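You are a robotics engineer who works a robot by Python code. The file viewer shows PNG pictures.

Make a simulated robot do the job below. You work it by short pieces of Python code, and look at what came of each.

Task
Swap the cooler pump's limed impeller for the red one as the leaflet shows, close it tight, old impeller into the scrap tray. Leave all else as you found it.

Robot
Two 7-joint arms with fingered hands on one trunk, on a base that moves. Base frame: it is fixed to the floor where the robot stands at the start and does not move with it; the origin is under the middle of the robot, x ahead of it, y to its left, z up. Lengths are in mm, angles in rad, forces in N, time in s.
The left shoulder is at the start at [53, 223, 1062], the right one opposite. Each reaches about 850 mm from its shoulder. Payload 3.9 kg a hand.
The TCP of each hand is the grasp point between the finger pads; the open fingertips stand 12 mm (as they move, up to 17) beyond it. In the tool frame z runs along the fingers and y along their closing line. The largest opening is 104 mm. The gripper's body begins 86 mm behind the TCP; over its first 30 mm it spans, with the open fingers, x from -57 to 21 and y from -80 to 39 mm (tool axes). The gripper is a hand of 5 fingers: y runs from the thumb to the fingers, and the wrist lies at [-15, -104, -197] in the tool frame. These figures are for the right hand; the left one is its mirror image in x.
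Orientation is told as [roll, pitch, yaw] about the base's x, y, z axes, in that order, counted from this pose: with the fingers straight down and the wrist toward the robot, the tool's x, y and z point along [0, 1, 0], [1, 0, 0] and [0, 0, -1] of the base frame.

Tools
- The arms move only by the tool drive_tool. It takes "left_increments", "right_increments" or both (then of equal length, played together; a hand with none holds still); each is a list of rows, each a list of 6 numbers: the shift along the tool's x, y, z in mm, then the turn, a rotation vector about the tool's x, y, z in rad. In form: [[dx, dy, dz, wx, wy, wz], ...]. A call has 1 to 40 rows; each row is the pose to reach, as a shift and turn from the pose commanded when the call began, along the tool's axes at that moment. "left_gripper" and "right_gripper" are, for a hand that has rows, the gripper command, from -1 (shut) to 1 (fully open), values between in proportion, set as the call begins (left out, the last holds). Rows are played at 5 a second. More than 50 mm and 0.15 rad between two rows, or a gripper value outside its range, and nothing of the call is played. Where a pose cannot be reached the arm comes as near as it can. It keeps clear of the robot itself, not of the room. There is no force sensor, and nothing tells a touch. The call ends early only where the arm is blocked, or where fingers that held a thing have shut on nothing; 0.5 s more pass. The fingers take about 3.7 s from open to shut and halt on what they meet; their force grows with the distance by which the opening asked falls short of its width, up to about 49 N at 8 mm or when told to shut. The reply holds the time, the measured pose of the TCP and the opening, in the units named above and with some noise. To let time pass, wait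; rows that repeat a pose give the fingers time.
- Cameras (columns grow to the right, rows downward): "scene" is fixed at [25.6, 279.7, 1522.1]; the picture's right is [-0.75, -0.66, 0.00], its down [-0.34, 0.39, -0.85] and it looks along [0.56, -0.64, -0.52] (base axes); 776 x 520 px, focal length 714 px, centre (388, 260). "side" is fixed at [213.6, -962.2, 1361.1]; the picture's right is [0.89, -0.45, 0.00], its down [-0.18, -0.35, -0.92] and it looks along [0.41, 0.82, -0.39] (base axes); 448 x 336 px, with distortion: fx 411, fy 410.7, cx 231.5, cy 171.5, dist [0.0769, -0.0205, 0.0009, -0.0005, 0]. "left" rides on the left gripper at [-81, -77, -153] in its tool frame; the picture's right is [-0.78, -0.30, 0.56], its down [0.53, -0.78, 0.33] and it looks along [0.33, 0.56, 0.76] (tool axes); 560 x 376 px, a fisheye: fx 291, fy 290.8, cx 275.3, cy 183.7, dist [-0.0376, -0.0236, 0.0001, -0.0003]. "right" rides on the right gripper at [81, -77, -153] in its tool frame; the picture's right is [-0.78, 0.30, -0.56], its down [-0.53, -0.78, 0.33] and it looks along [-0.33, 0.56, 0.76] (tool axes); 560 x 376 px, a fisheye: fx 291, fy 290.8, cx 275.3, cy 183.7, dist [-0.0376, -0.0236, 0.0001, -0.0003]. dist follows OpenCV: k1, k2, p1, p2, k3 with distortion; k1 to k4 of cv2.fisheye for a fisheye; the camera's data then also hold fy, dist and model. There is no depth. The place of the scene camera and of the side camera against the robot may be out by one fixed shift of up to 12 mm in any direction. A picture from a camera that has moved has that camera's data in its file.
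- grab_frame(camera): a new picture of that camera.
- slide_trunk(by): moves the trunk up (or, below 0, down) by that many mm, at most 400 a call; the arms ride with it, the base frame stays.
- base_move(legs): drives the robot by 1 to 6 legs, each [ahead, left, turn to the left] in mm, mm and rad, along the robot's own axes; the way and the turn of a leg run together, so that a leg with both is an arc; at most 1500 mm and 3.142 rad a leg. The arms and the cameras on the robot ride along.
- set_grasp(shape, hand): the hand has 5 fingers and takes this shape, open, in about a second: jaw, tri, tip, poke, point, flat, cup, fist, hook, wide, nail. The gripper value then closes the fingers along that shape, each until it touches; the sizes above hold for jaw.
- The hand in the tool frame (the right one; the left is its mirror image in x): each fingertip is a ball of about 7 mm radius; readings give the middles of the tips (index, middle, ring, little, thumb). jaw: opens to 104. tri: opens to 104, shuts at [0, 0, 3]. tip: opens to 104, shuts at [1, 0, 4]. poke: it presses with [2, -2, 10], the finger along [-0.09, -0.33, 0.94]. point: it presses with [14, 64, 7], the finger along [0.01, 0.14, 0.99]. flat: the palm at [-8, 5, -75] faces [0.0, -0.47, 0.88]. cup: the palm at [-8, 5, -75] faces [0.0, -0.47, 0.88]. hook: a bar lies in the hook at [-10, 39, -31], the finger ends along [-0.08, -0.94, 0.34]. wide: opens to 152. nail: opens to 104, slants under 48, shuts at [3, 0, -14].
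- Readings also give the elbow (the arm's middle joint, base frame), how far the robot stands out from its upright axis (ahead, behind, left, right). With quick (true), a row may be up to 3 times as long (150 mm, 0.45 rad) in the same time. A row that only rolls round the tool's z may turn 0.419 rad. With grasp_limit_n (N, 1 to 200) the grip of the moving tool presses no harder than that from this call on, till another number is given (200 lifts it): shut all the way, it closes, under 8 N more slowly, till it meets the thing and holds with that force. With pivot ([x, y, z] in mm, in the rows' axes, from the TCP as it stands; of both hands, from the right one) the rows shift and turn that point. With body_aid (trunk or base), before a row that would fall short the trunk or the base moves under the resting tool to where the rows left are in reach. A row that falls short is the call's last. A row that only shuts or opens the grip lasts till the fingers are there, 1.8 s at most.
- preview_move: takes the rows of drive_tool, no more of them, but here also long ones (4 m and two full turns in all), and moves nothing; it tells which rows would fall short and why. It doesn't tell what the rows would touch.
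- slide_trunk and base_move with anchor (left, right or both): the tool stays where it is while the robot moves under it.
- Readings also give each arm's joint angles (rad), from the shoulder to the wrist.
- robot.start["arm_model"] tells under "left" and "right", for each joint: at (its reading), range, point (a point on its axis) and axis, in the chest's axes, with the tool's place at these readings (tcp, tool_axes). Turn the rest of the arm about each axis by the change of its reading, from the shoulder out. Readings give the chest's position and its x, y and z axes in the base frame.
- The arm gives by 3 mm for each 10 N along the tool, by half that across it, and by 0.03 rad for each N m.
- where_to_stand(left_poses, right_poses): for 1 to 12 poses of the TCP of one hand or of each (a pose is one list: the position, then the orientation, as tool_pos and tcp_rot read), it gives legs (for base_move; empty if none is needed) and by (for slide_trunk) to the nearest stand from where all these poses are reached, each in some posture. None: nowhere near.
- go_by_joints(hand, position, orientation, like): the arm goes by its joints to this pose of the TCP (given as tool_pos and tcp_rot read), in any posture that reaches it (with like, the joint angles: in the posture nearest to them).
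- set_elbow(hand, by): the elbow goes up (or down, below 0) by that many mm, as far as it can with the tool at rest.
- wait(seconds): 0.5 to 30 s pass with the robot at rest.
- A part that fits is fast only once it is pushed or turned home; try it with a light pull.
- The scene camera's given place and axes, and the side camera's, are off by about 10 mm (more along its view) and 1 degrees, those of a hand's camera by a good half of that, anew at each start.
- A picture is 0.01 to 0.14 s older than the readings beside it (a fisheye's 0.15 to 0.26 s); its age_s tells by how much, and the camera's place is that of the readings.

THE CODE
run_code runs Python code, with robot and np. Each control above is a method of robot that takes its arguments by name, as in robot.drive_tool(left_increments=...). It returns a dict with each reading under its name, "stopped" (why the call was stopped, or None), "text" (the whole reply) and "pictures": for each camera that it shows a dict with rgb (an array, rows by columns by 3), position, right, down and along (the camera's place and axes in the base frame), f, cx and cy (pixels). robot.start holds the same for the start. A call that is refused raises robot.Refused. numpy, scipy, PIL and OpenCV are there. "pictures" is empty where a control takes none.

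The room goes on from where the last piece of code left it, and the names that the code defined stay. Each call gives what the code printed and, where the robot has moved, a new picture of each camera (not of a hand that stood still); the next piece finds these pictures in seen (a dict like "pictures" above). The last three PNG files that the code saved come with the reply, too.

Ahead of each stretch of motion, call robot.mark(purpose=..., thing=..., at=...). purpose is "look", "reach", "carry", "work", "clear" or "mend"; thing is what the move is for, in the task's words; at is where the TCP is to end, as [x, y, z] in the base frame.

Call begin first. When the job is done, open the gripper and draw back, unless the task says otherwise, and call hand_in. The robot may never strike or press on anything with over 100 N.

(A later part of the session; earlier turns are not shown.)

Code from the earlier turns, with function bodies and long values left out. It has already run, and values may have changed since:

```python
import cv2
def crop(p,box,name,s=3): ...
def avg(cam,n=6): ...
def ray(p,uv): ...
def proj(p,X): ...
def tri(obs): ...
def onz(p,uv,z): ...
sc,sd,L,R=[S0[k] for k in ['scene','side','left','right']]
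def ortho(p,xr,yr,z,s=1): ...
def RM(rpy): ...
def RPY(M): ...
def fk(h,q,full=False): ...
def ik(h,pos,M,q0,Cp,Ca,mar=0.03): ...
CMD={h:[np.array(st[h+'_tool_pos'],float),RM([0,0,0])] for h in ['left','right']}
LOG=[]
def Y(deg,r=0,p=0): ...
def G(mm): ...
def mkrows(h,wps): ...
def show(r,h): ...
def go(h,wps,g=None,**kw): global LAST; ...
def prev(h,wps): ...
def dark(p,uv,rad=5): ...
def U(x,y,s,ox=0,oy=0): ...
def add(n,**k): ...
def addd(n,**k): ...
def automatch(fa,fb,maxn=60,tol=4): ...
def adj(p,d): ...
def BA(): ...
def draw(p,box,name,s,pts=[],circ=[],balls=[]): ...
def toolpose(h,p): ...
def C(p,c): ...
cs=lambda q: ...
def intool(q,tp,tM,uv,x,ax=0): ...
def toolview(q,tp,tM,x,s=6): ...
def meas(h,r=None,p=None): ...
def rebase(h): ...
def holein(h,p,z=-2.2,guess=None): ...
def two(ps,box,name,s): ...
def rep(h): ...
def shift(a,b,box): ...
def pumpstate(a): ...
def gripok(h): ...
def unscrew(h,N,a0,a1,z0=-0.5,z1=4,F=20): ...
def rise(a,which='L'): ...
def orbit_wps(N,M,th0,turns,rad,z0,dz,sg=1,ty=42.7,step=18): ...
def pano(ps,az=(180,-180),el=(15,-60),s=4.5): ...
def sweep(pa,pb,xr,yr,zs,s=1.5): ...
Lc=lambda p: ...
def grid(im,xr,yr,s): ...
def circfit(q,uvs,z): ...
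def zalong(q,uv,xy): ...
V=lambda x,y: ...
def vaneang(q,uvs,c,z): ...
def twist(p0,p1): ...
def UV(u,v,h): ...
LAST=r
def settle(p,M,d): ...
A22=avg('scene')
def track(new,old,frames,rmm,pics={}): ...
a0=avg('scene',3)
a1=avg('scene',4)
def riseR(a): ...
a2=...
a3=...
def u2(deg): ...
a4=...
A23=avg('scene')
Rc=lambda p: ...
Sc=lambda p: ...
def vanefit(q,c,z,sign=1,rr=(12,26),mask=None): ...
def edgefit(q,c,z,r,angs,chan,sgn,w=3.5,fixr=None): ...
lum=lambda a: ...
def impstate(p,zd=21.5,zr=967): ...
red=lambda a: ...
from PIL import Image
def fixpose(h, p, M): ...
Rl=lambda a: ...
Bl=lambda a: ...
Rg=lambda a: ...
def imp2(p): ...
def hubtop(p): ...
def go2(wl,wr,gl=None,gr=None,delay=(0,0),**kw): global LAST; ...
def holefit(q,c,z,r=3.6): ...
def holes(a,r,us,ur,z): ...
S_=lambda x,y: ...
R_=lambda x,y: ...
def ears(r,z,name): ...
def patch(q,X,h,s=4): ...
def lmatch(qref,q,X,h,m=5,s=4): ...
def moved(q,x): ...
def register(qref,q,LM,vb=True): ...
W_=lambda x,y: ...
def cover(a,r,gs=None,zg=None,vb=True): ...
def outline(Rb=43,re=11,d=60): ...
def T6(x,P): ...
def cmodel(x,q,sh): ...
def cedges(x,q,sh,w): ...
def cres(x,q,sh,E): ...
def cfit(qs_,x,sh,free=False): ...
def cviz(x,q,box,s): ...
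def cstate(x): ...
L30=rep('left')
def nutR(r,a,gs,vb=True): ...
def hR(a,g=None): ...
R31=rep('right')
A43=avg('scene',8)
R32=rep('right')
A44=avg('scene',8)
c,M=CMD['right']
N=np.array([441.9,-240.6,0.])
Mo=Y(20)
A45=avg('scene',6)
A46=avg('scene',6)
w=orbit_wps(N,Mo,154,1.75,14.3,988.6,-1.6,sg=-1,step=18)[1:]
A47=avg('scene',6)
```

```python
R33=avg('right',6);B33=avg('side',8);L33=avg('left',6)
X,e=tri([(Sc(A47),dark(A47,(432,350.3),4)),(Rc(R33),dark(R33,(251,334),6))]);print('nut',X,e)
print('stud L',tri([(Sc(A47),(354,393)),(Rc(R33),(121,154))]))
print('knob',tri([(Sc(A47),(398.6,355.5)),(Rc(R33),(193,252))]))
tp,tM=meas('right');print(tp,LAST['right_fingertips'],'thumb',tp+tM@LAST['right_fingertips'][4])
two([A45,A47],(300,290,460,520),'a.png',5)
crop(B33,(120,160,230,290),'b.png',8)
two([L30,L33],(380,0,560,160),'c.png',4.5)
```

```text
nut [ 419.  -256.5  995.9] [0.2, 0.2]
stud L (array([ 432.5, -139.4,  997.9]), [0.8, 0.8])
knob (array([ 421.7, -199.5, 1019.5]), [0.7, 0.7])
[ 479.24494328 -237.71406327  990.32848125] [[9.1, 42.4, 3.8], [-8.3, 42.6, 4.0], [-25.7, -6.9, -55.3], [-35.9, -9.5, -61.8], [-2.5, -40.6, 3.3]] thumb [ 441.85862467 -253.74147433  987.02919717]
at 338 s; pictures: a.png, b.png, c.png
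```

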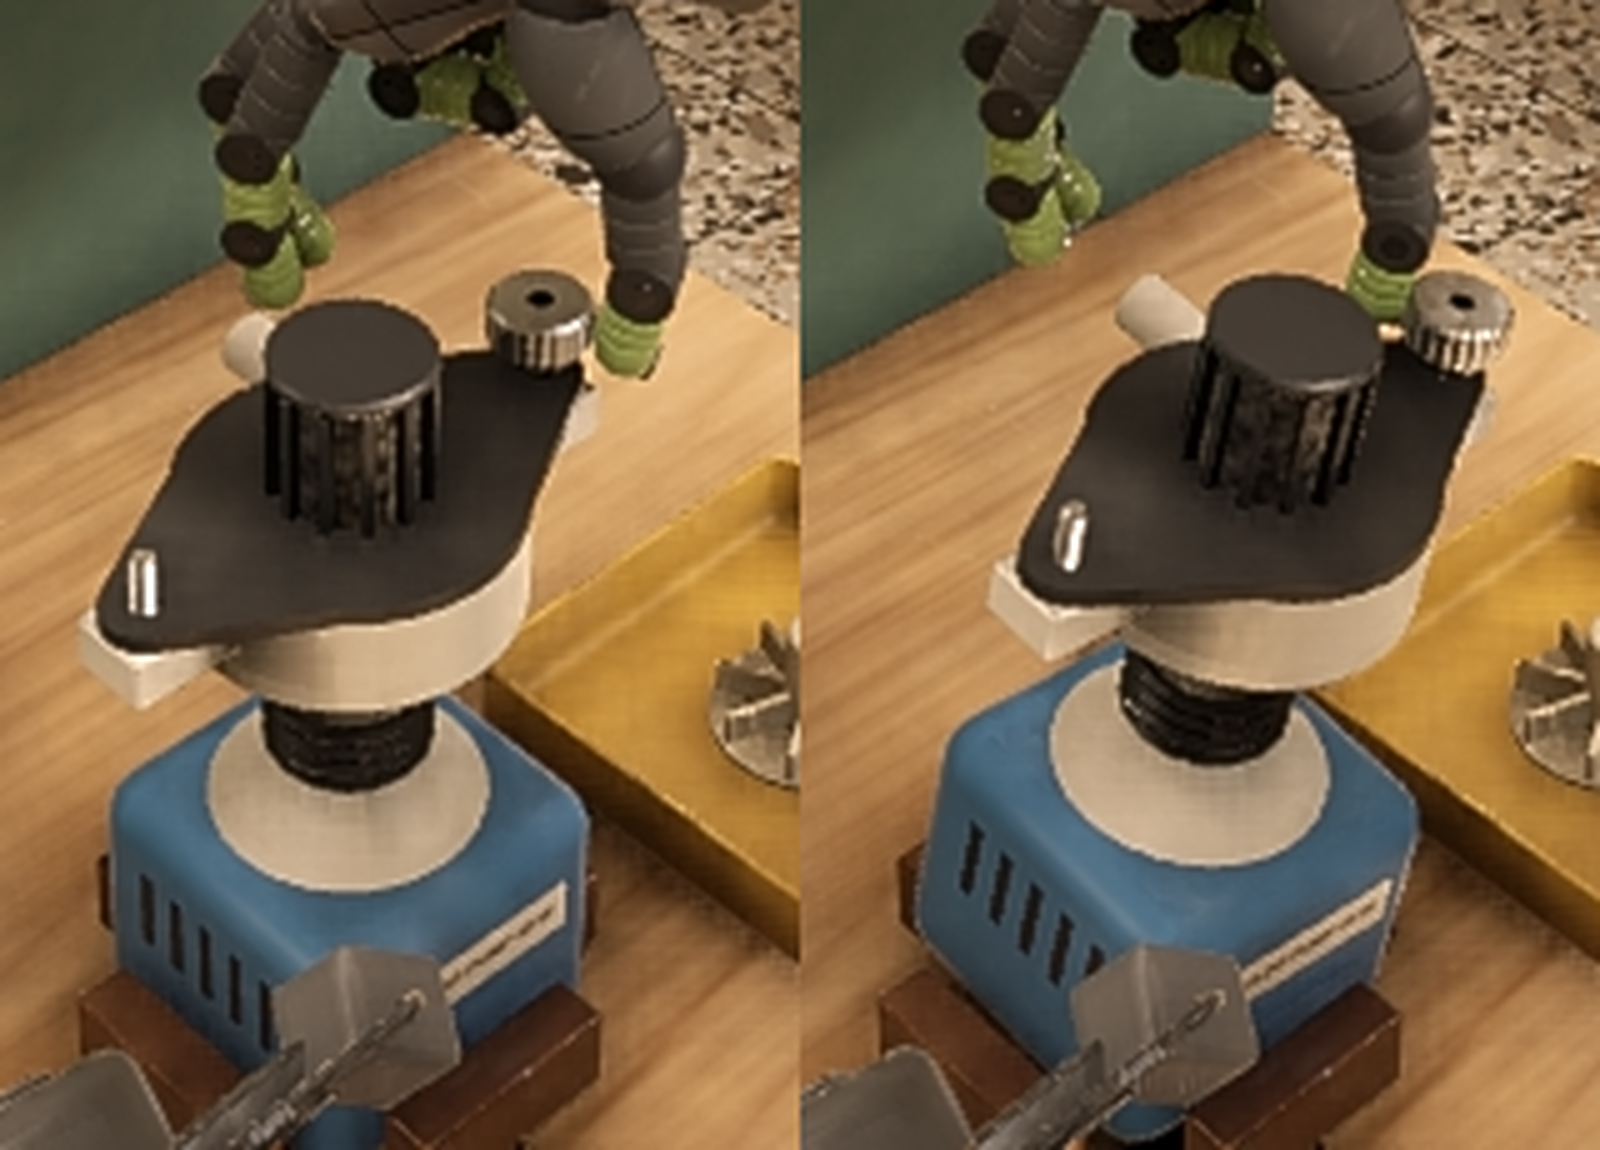

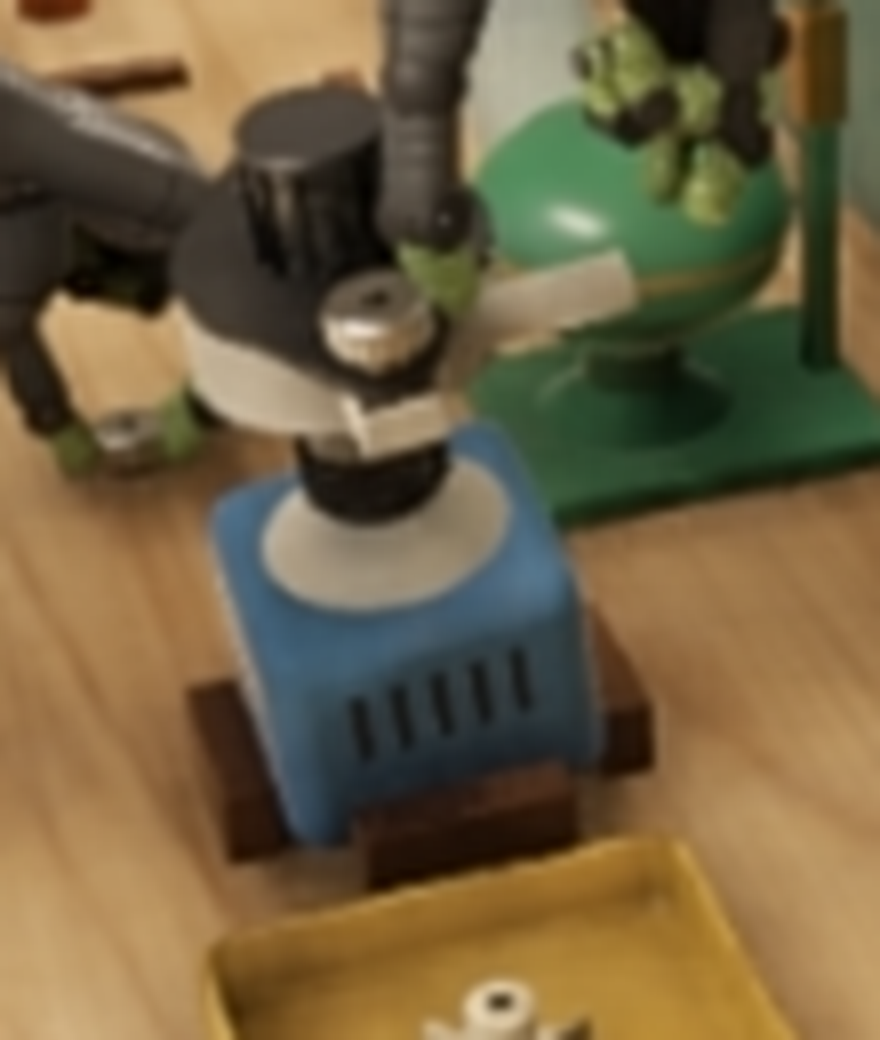

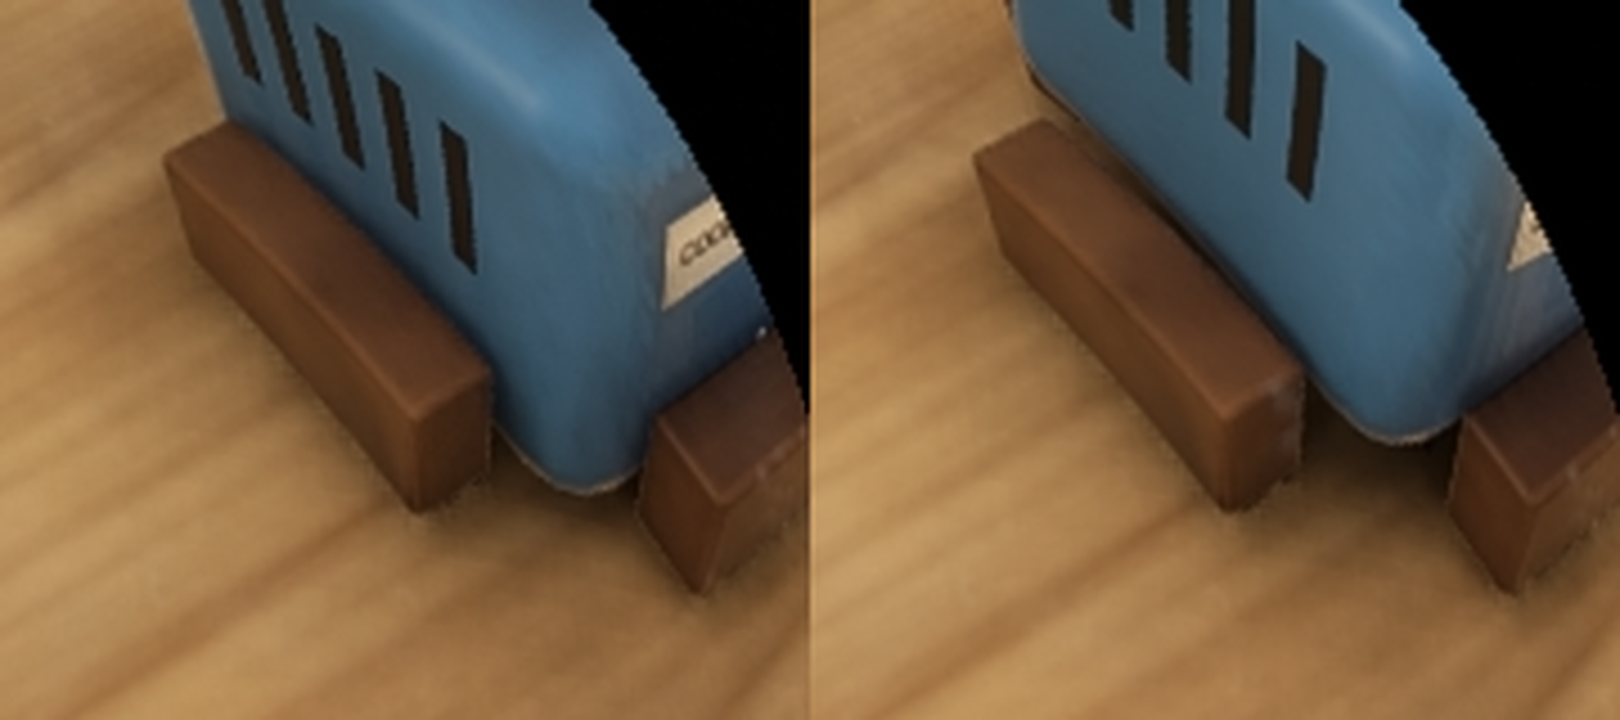

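```python
c,M=CMD['right']
robot.mark(purpose='mend',thing='cooler pump: let it settle upright',at=[506,-220,987])
go('right',[(c+[4,2,0.5],M,2.5),(c+[17,10.5,0.5],M,2.5)])
A48=avg('scene',4);R34=avg('right',4);L34=avg('left',3);B34=avg('side',4)
print(LAST['right_fingertips'][4])
two([A47,A48],(300,290,460,520),'a.png',5)
two([B33,B34],(120,160,230,290),'b.png',7)
two([L33,L34],(380,0,560,160),'c.png',4.5)
```

```text
right t 340.0 stop None pos [493.5, -226.0, 988.0] cmd [ 492.8 -228.3  987.5] rot [ 0.1  0.1 19.7] cmd [ 0.  0. 20.] open 71.7
[0.9, -46.4, 1.0]
at 340 s; pictures: scene, right, side, a.png, b.png, c.png
```

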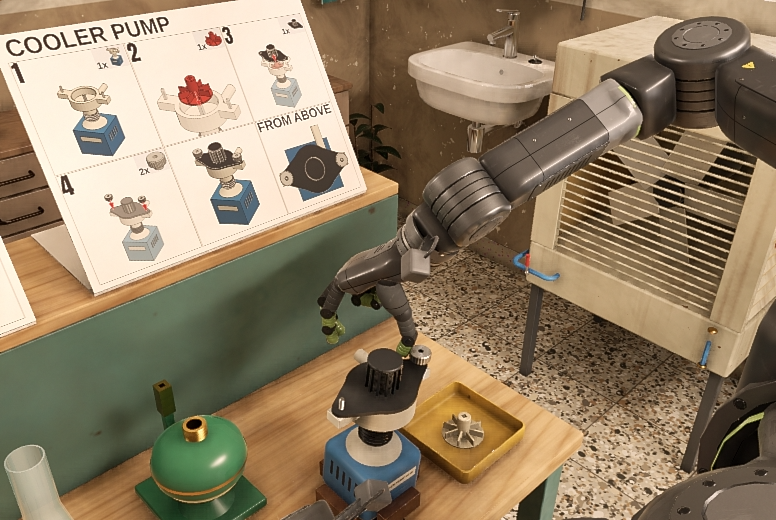

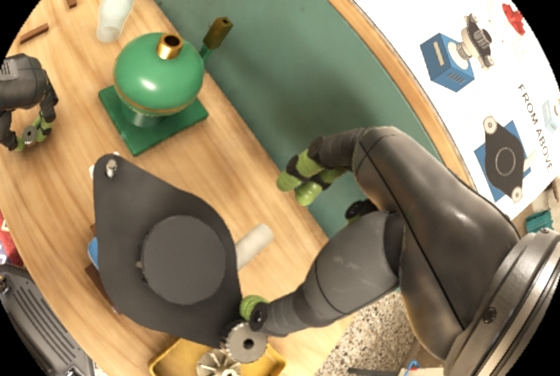

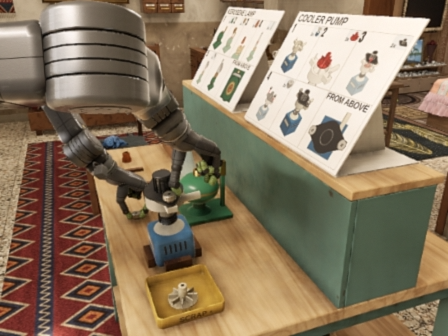

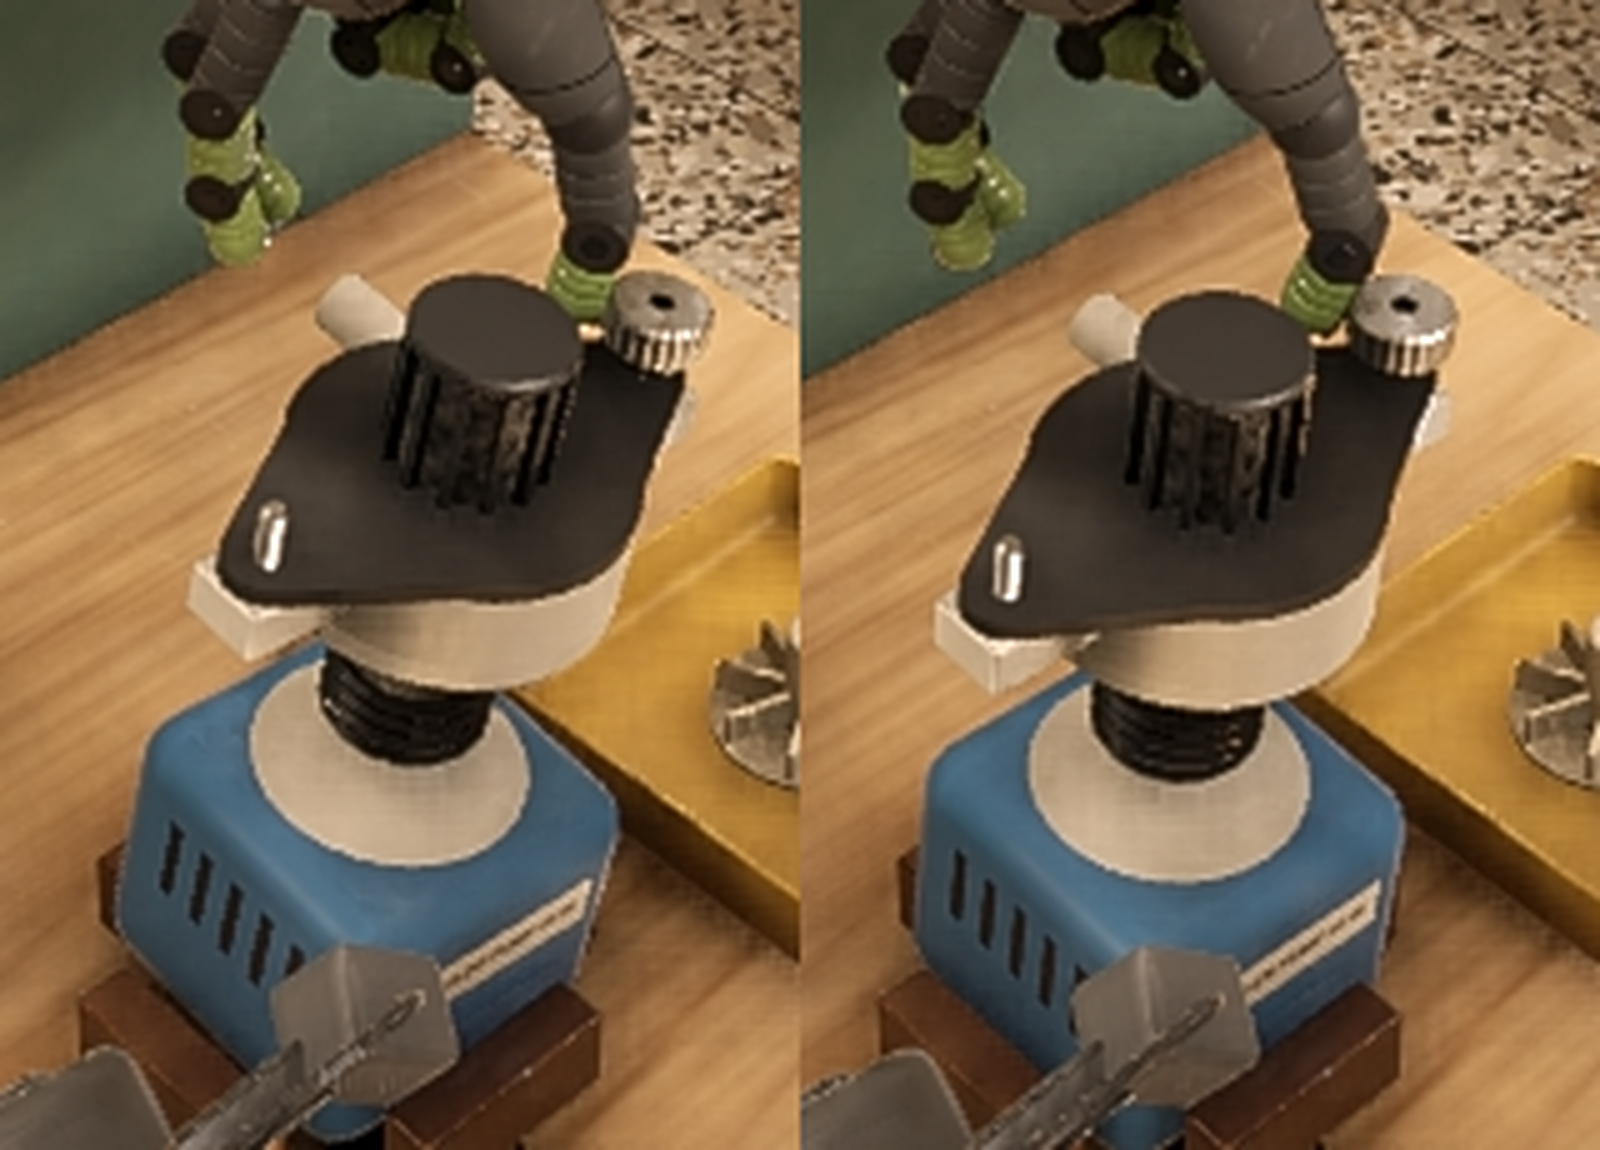

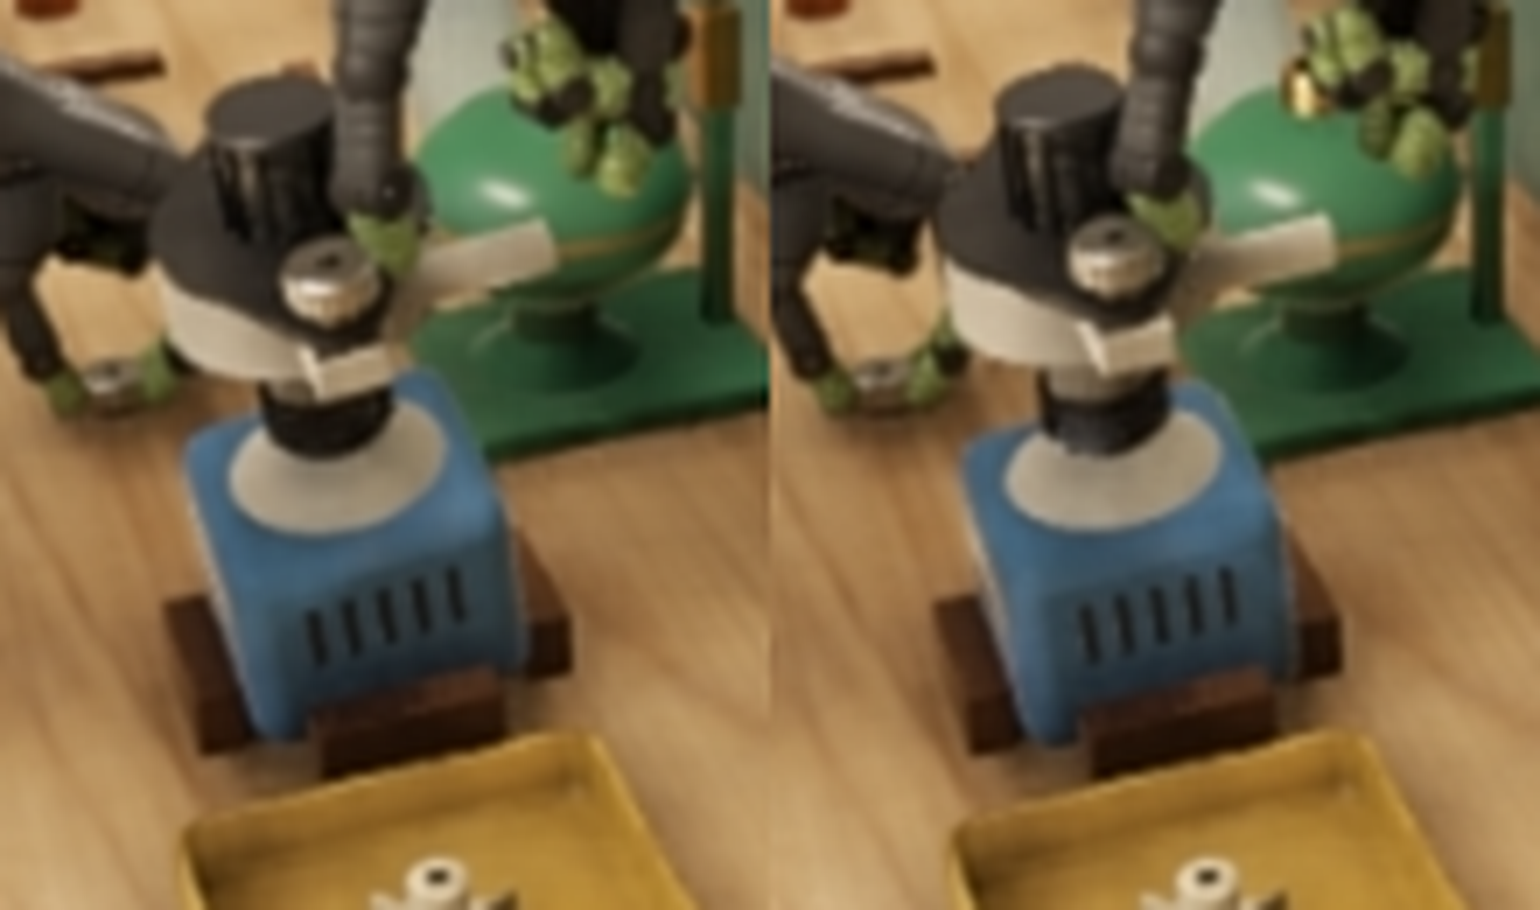

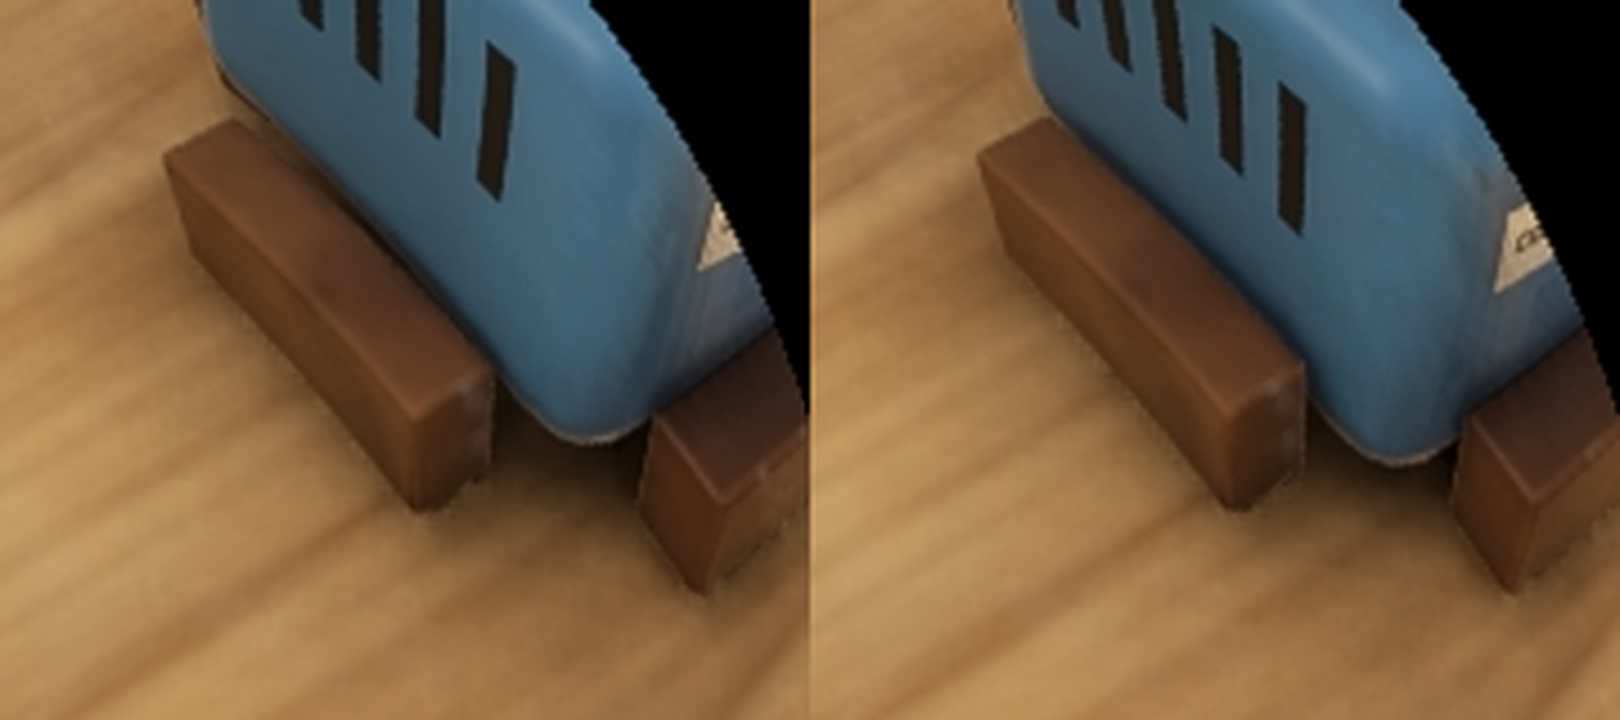

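```python
X,e=tri([(Sc(A48),dark(A48,(420.5,350.3),4)),(Rc(R34),dark(R34,(247,342),6))]);print('nut',X,e)
c,M=CMD['right'];d=np.array([443.8,-240.3,0])-X*[1,1,0]
go('right',[(c+d+[7,1,0.5],M,2.5)])
A49=avg('scene',6);R35=avg('right',4);L35=avg('left',3);B35=avg('side',4)
print(LAST['right_fingertips'][4]);hR(A49);print(riseR(A49))
two([A45,A49],(300,290,460,520),'a.png',5)
two([A22,A45,A49],(380,315,440,385),'b.png',10)
two([L30,L35],(380,0,560,160),'c.png',4.5)
```

```text
nut [ 427.1 -245.6  997.3] [0.6, 0.6]
right t 342.6 stop None pos [518.4, -221.6, 987.5] cmd [ 516.5 -222.   988. ] rot [ 0.   0.1 19.8] cmd [ 0.  0. 20.] open 70.1
[-0.5, -42.2, 3.6]
   nutR above tight 2.2 [407.5  349.96] knob (-0.6, -0.4, 0.9)
(3.0, (0.2, -0.2, 0.92), (0.8, -2.2, 0.94))
at 343 s; pictures: scene, right, side, a.png, b.png, c.png
```

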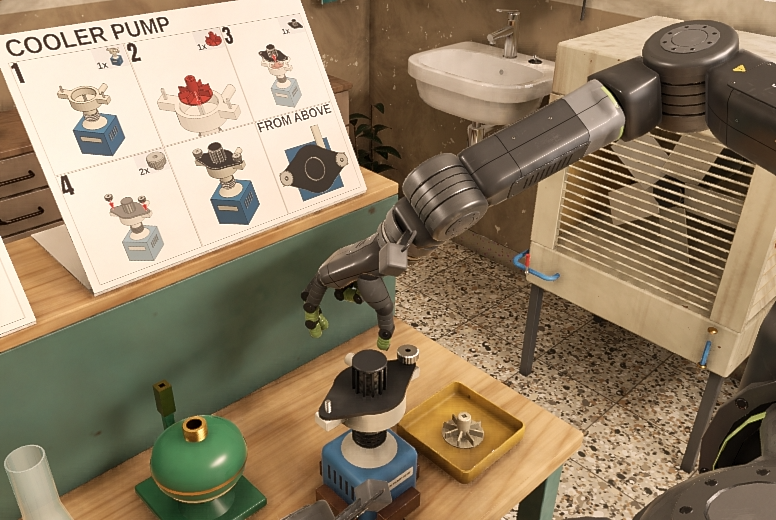

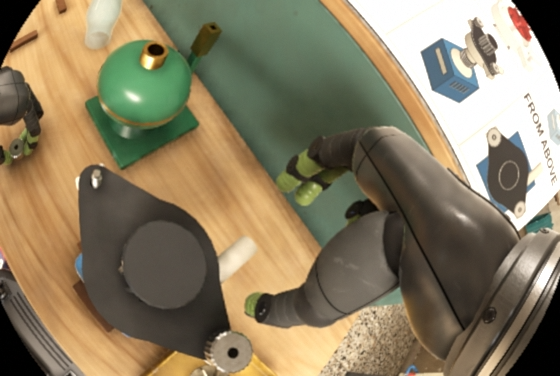

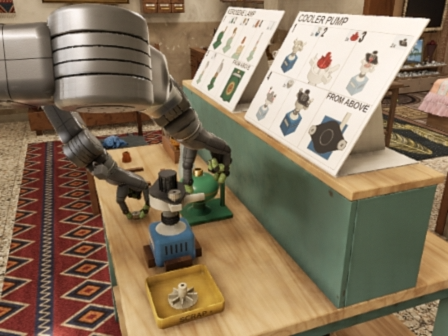

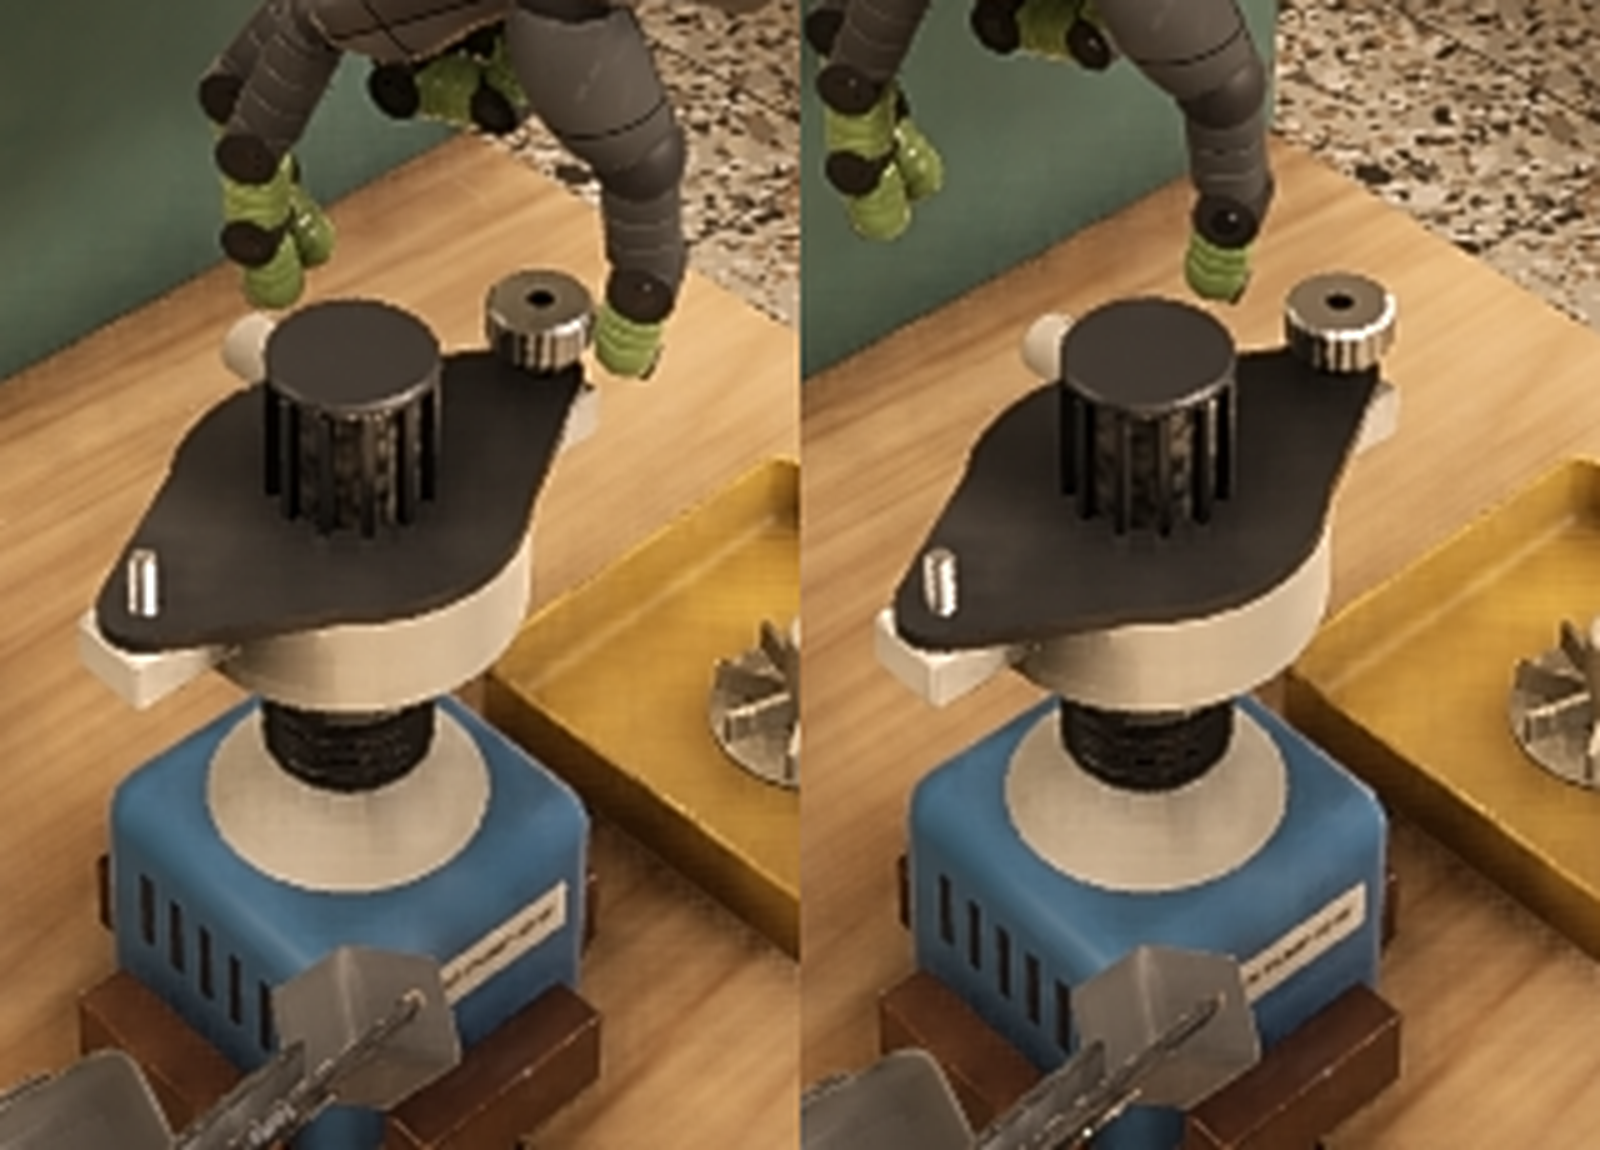

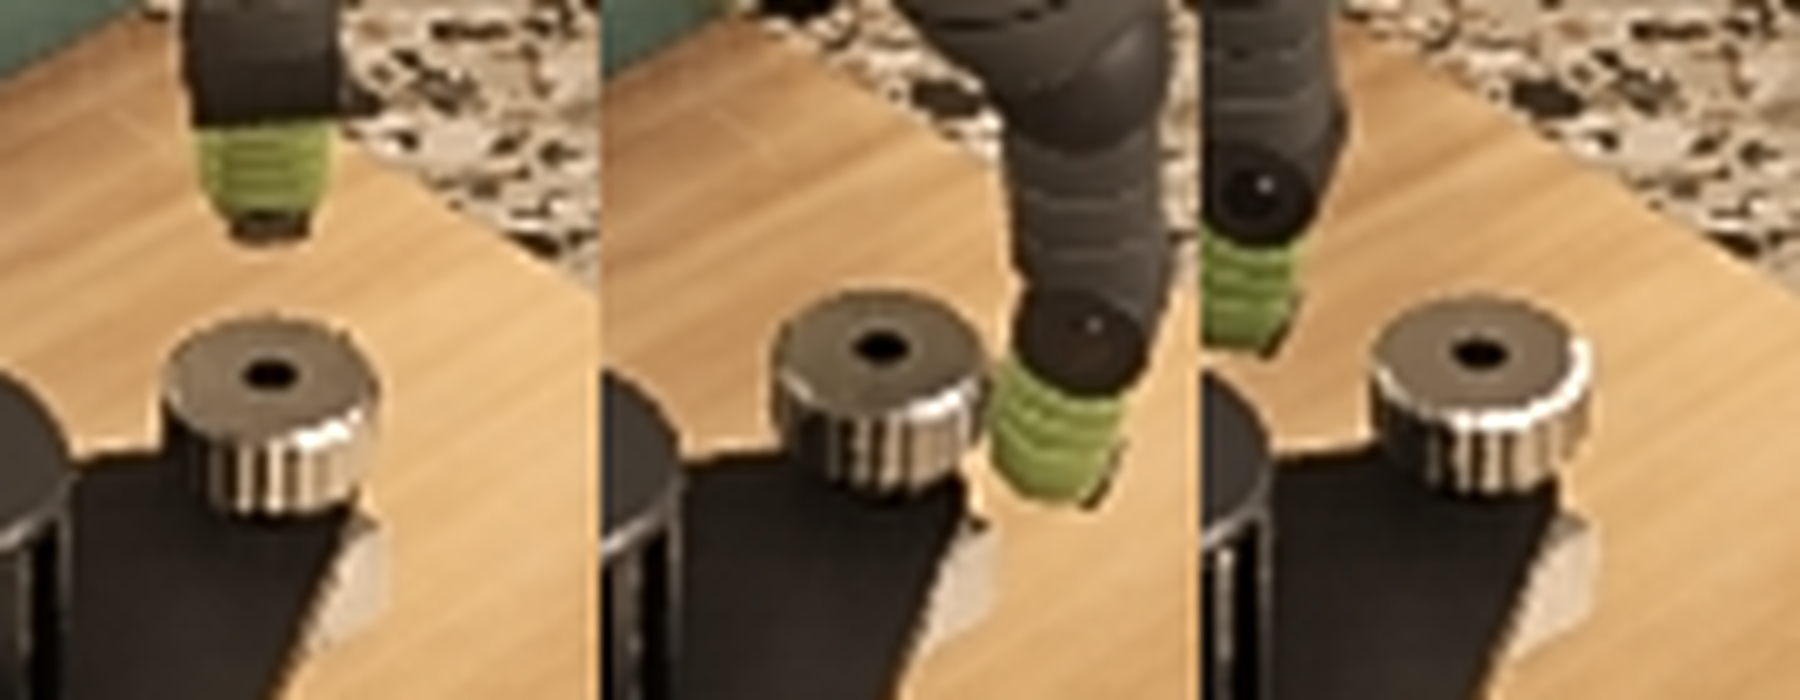

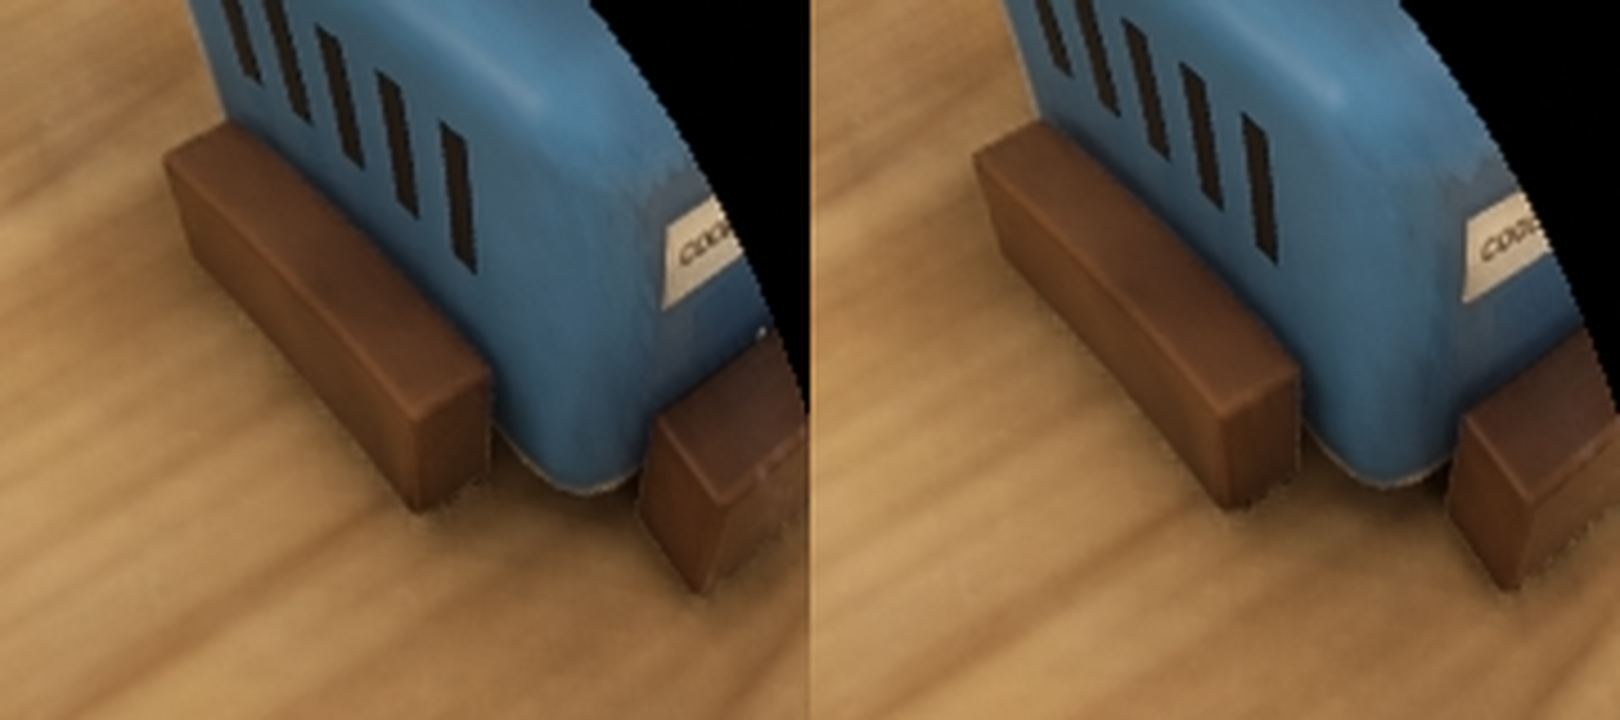

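```python
X,e=tri([(Sc(A49),dark(A49,(407.5,350),4)),(Rc(R35),dark(R35,(233,353),6))]);print('nut',X,e)
c,M=CMD['right'];NRc=np.array([441.5,-241.2,989.0])
robot.mark(purpose='reach',thing='right knurled nut',at=[442,-241,989])
go('right',[(c+[-2,-1,14],M),([500,-226,1012],Y(25)),([470,-234,1014],Y(33)),([447,-240,1012],Y(40)),(NRc+[0,0,18],Y(41)),(NRc+[0,0,9],Y(41))]+settle(NRc,Y(41),[0,0,-1]),g=G(35))
R36=rep('right');A50=avg('scene',6);hR(A50);print(riseR(A50))
two([R31,R36],(220,170,340,310),'a.png',6);two([A49,A50],(350,315,440,385),'b.png',9)
```

```text
nut [ 442.4 -238.8  993.4] [0.6, 0.6]
right t 344.6 stop None pos [442.7, -239.7, 988.7] cmd [ 441.5 -241.2  989. ] rot [ 0.  -0.2 40.9] cmd [ 0.  0. 41.] open 34.5
   tips [[9.1, 24.3, 4.3], [-7.8, 23.3, 3.2], [0.1, -25.1, 2.8]] [ 442.8 -239.7  988.9] (array([284.5, 240.2]), array([-1.5, -0.5, -2.2]))
   nutR above tight 1.9 [407.46 349.97] knob (-0.6, -0.6, 0.91)
(3.0, (0.2, -0.2, 0.93), (0.8, -2.2, 0.94))
at 345 s; pictures: scene, right, side, a.png, b.png
```

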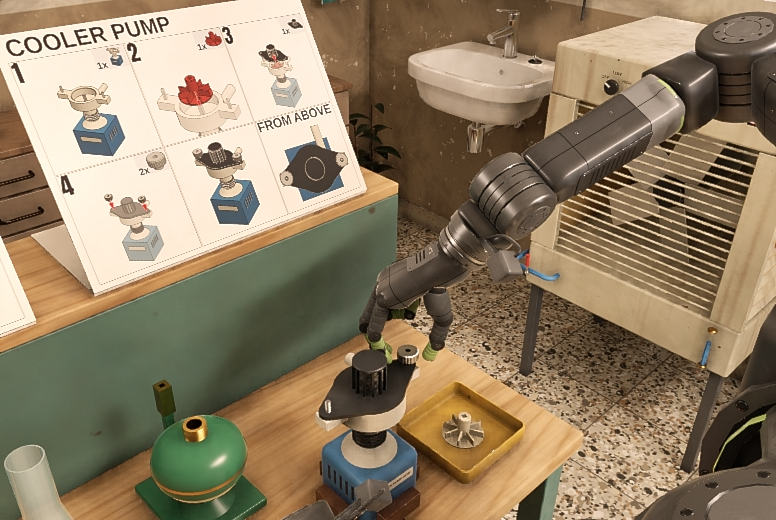

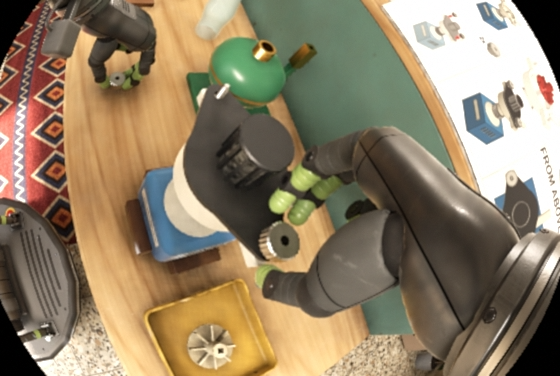

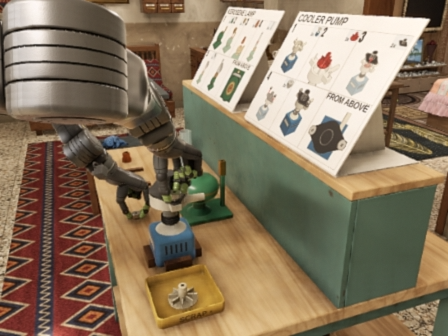

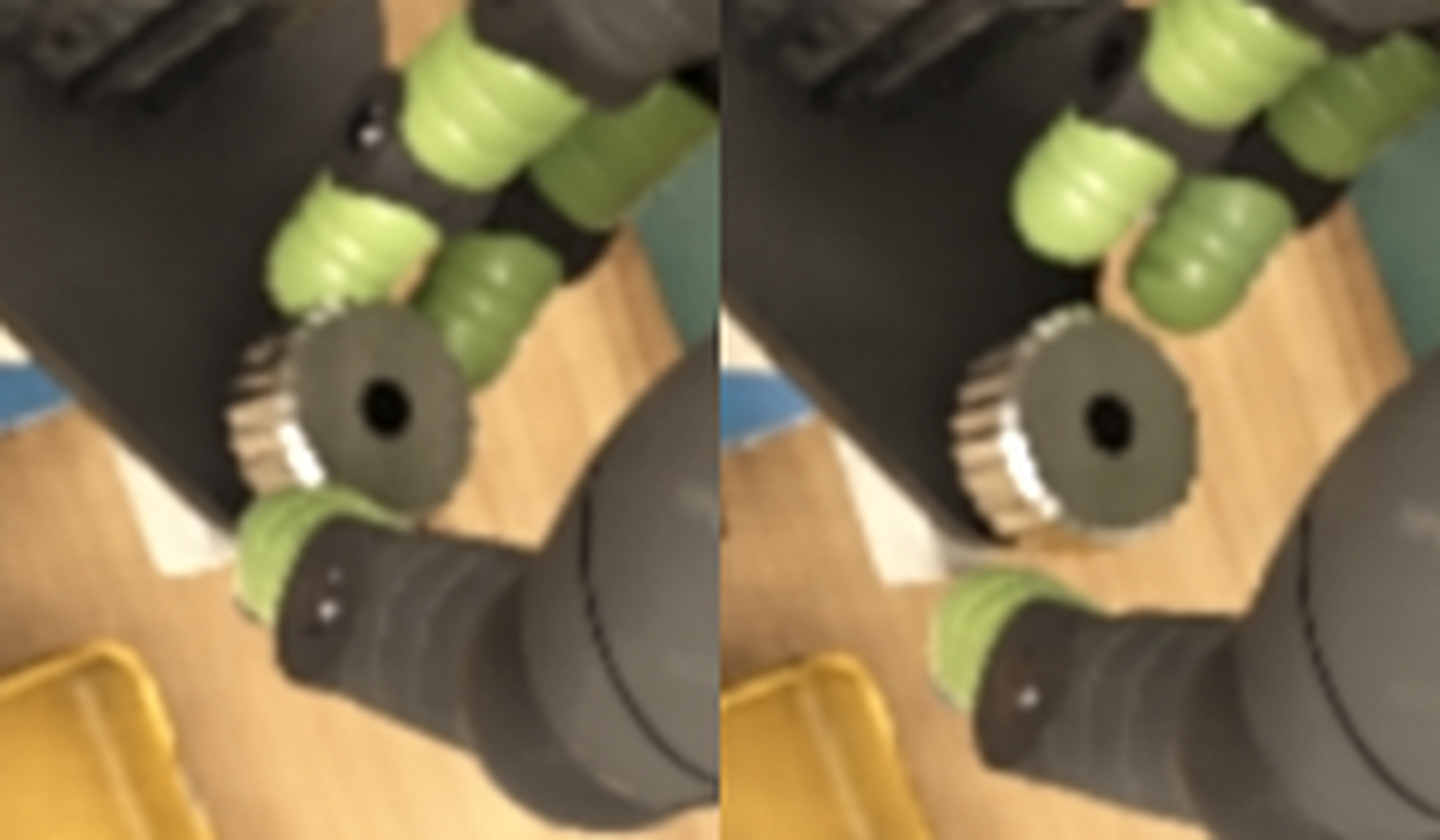

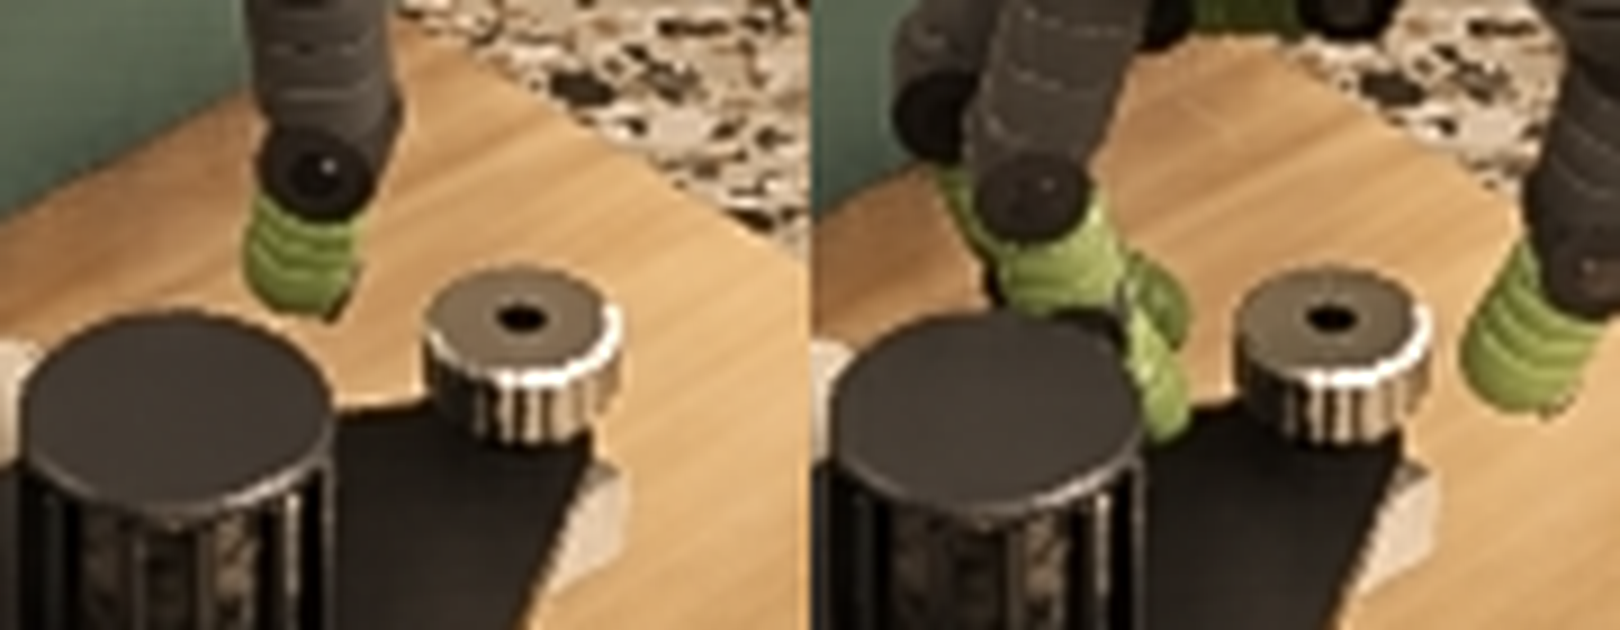

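```python
ps=[sc,A22,a0,a1,a2,a3,a4,A23,A43,A45,A46,A49]
ims=[cv2.resize(x['rgb'][335:380,388:428],None,fx=8,fy=8,interpolation=cv2.INTER_CUBIC) for x in ps]
Image.fromarray(np.vstack([np.hstack(ims[:6]),np.hstack(ims[6:])])).save('a.png')
crop(R35,(190,310,280,376),'b.png',10)
```

```text
at 345 s; pictures: a.png, b.png
```

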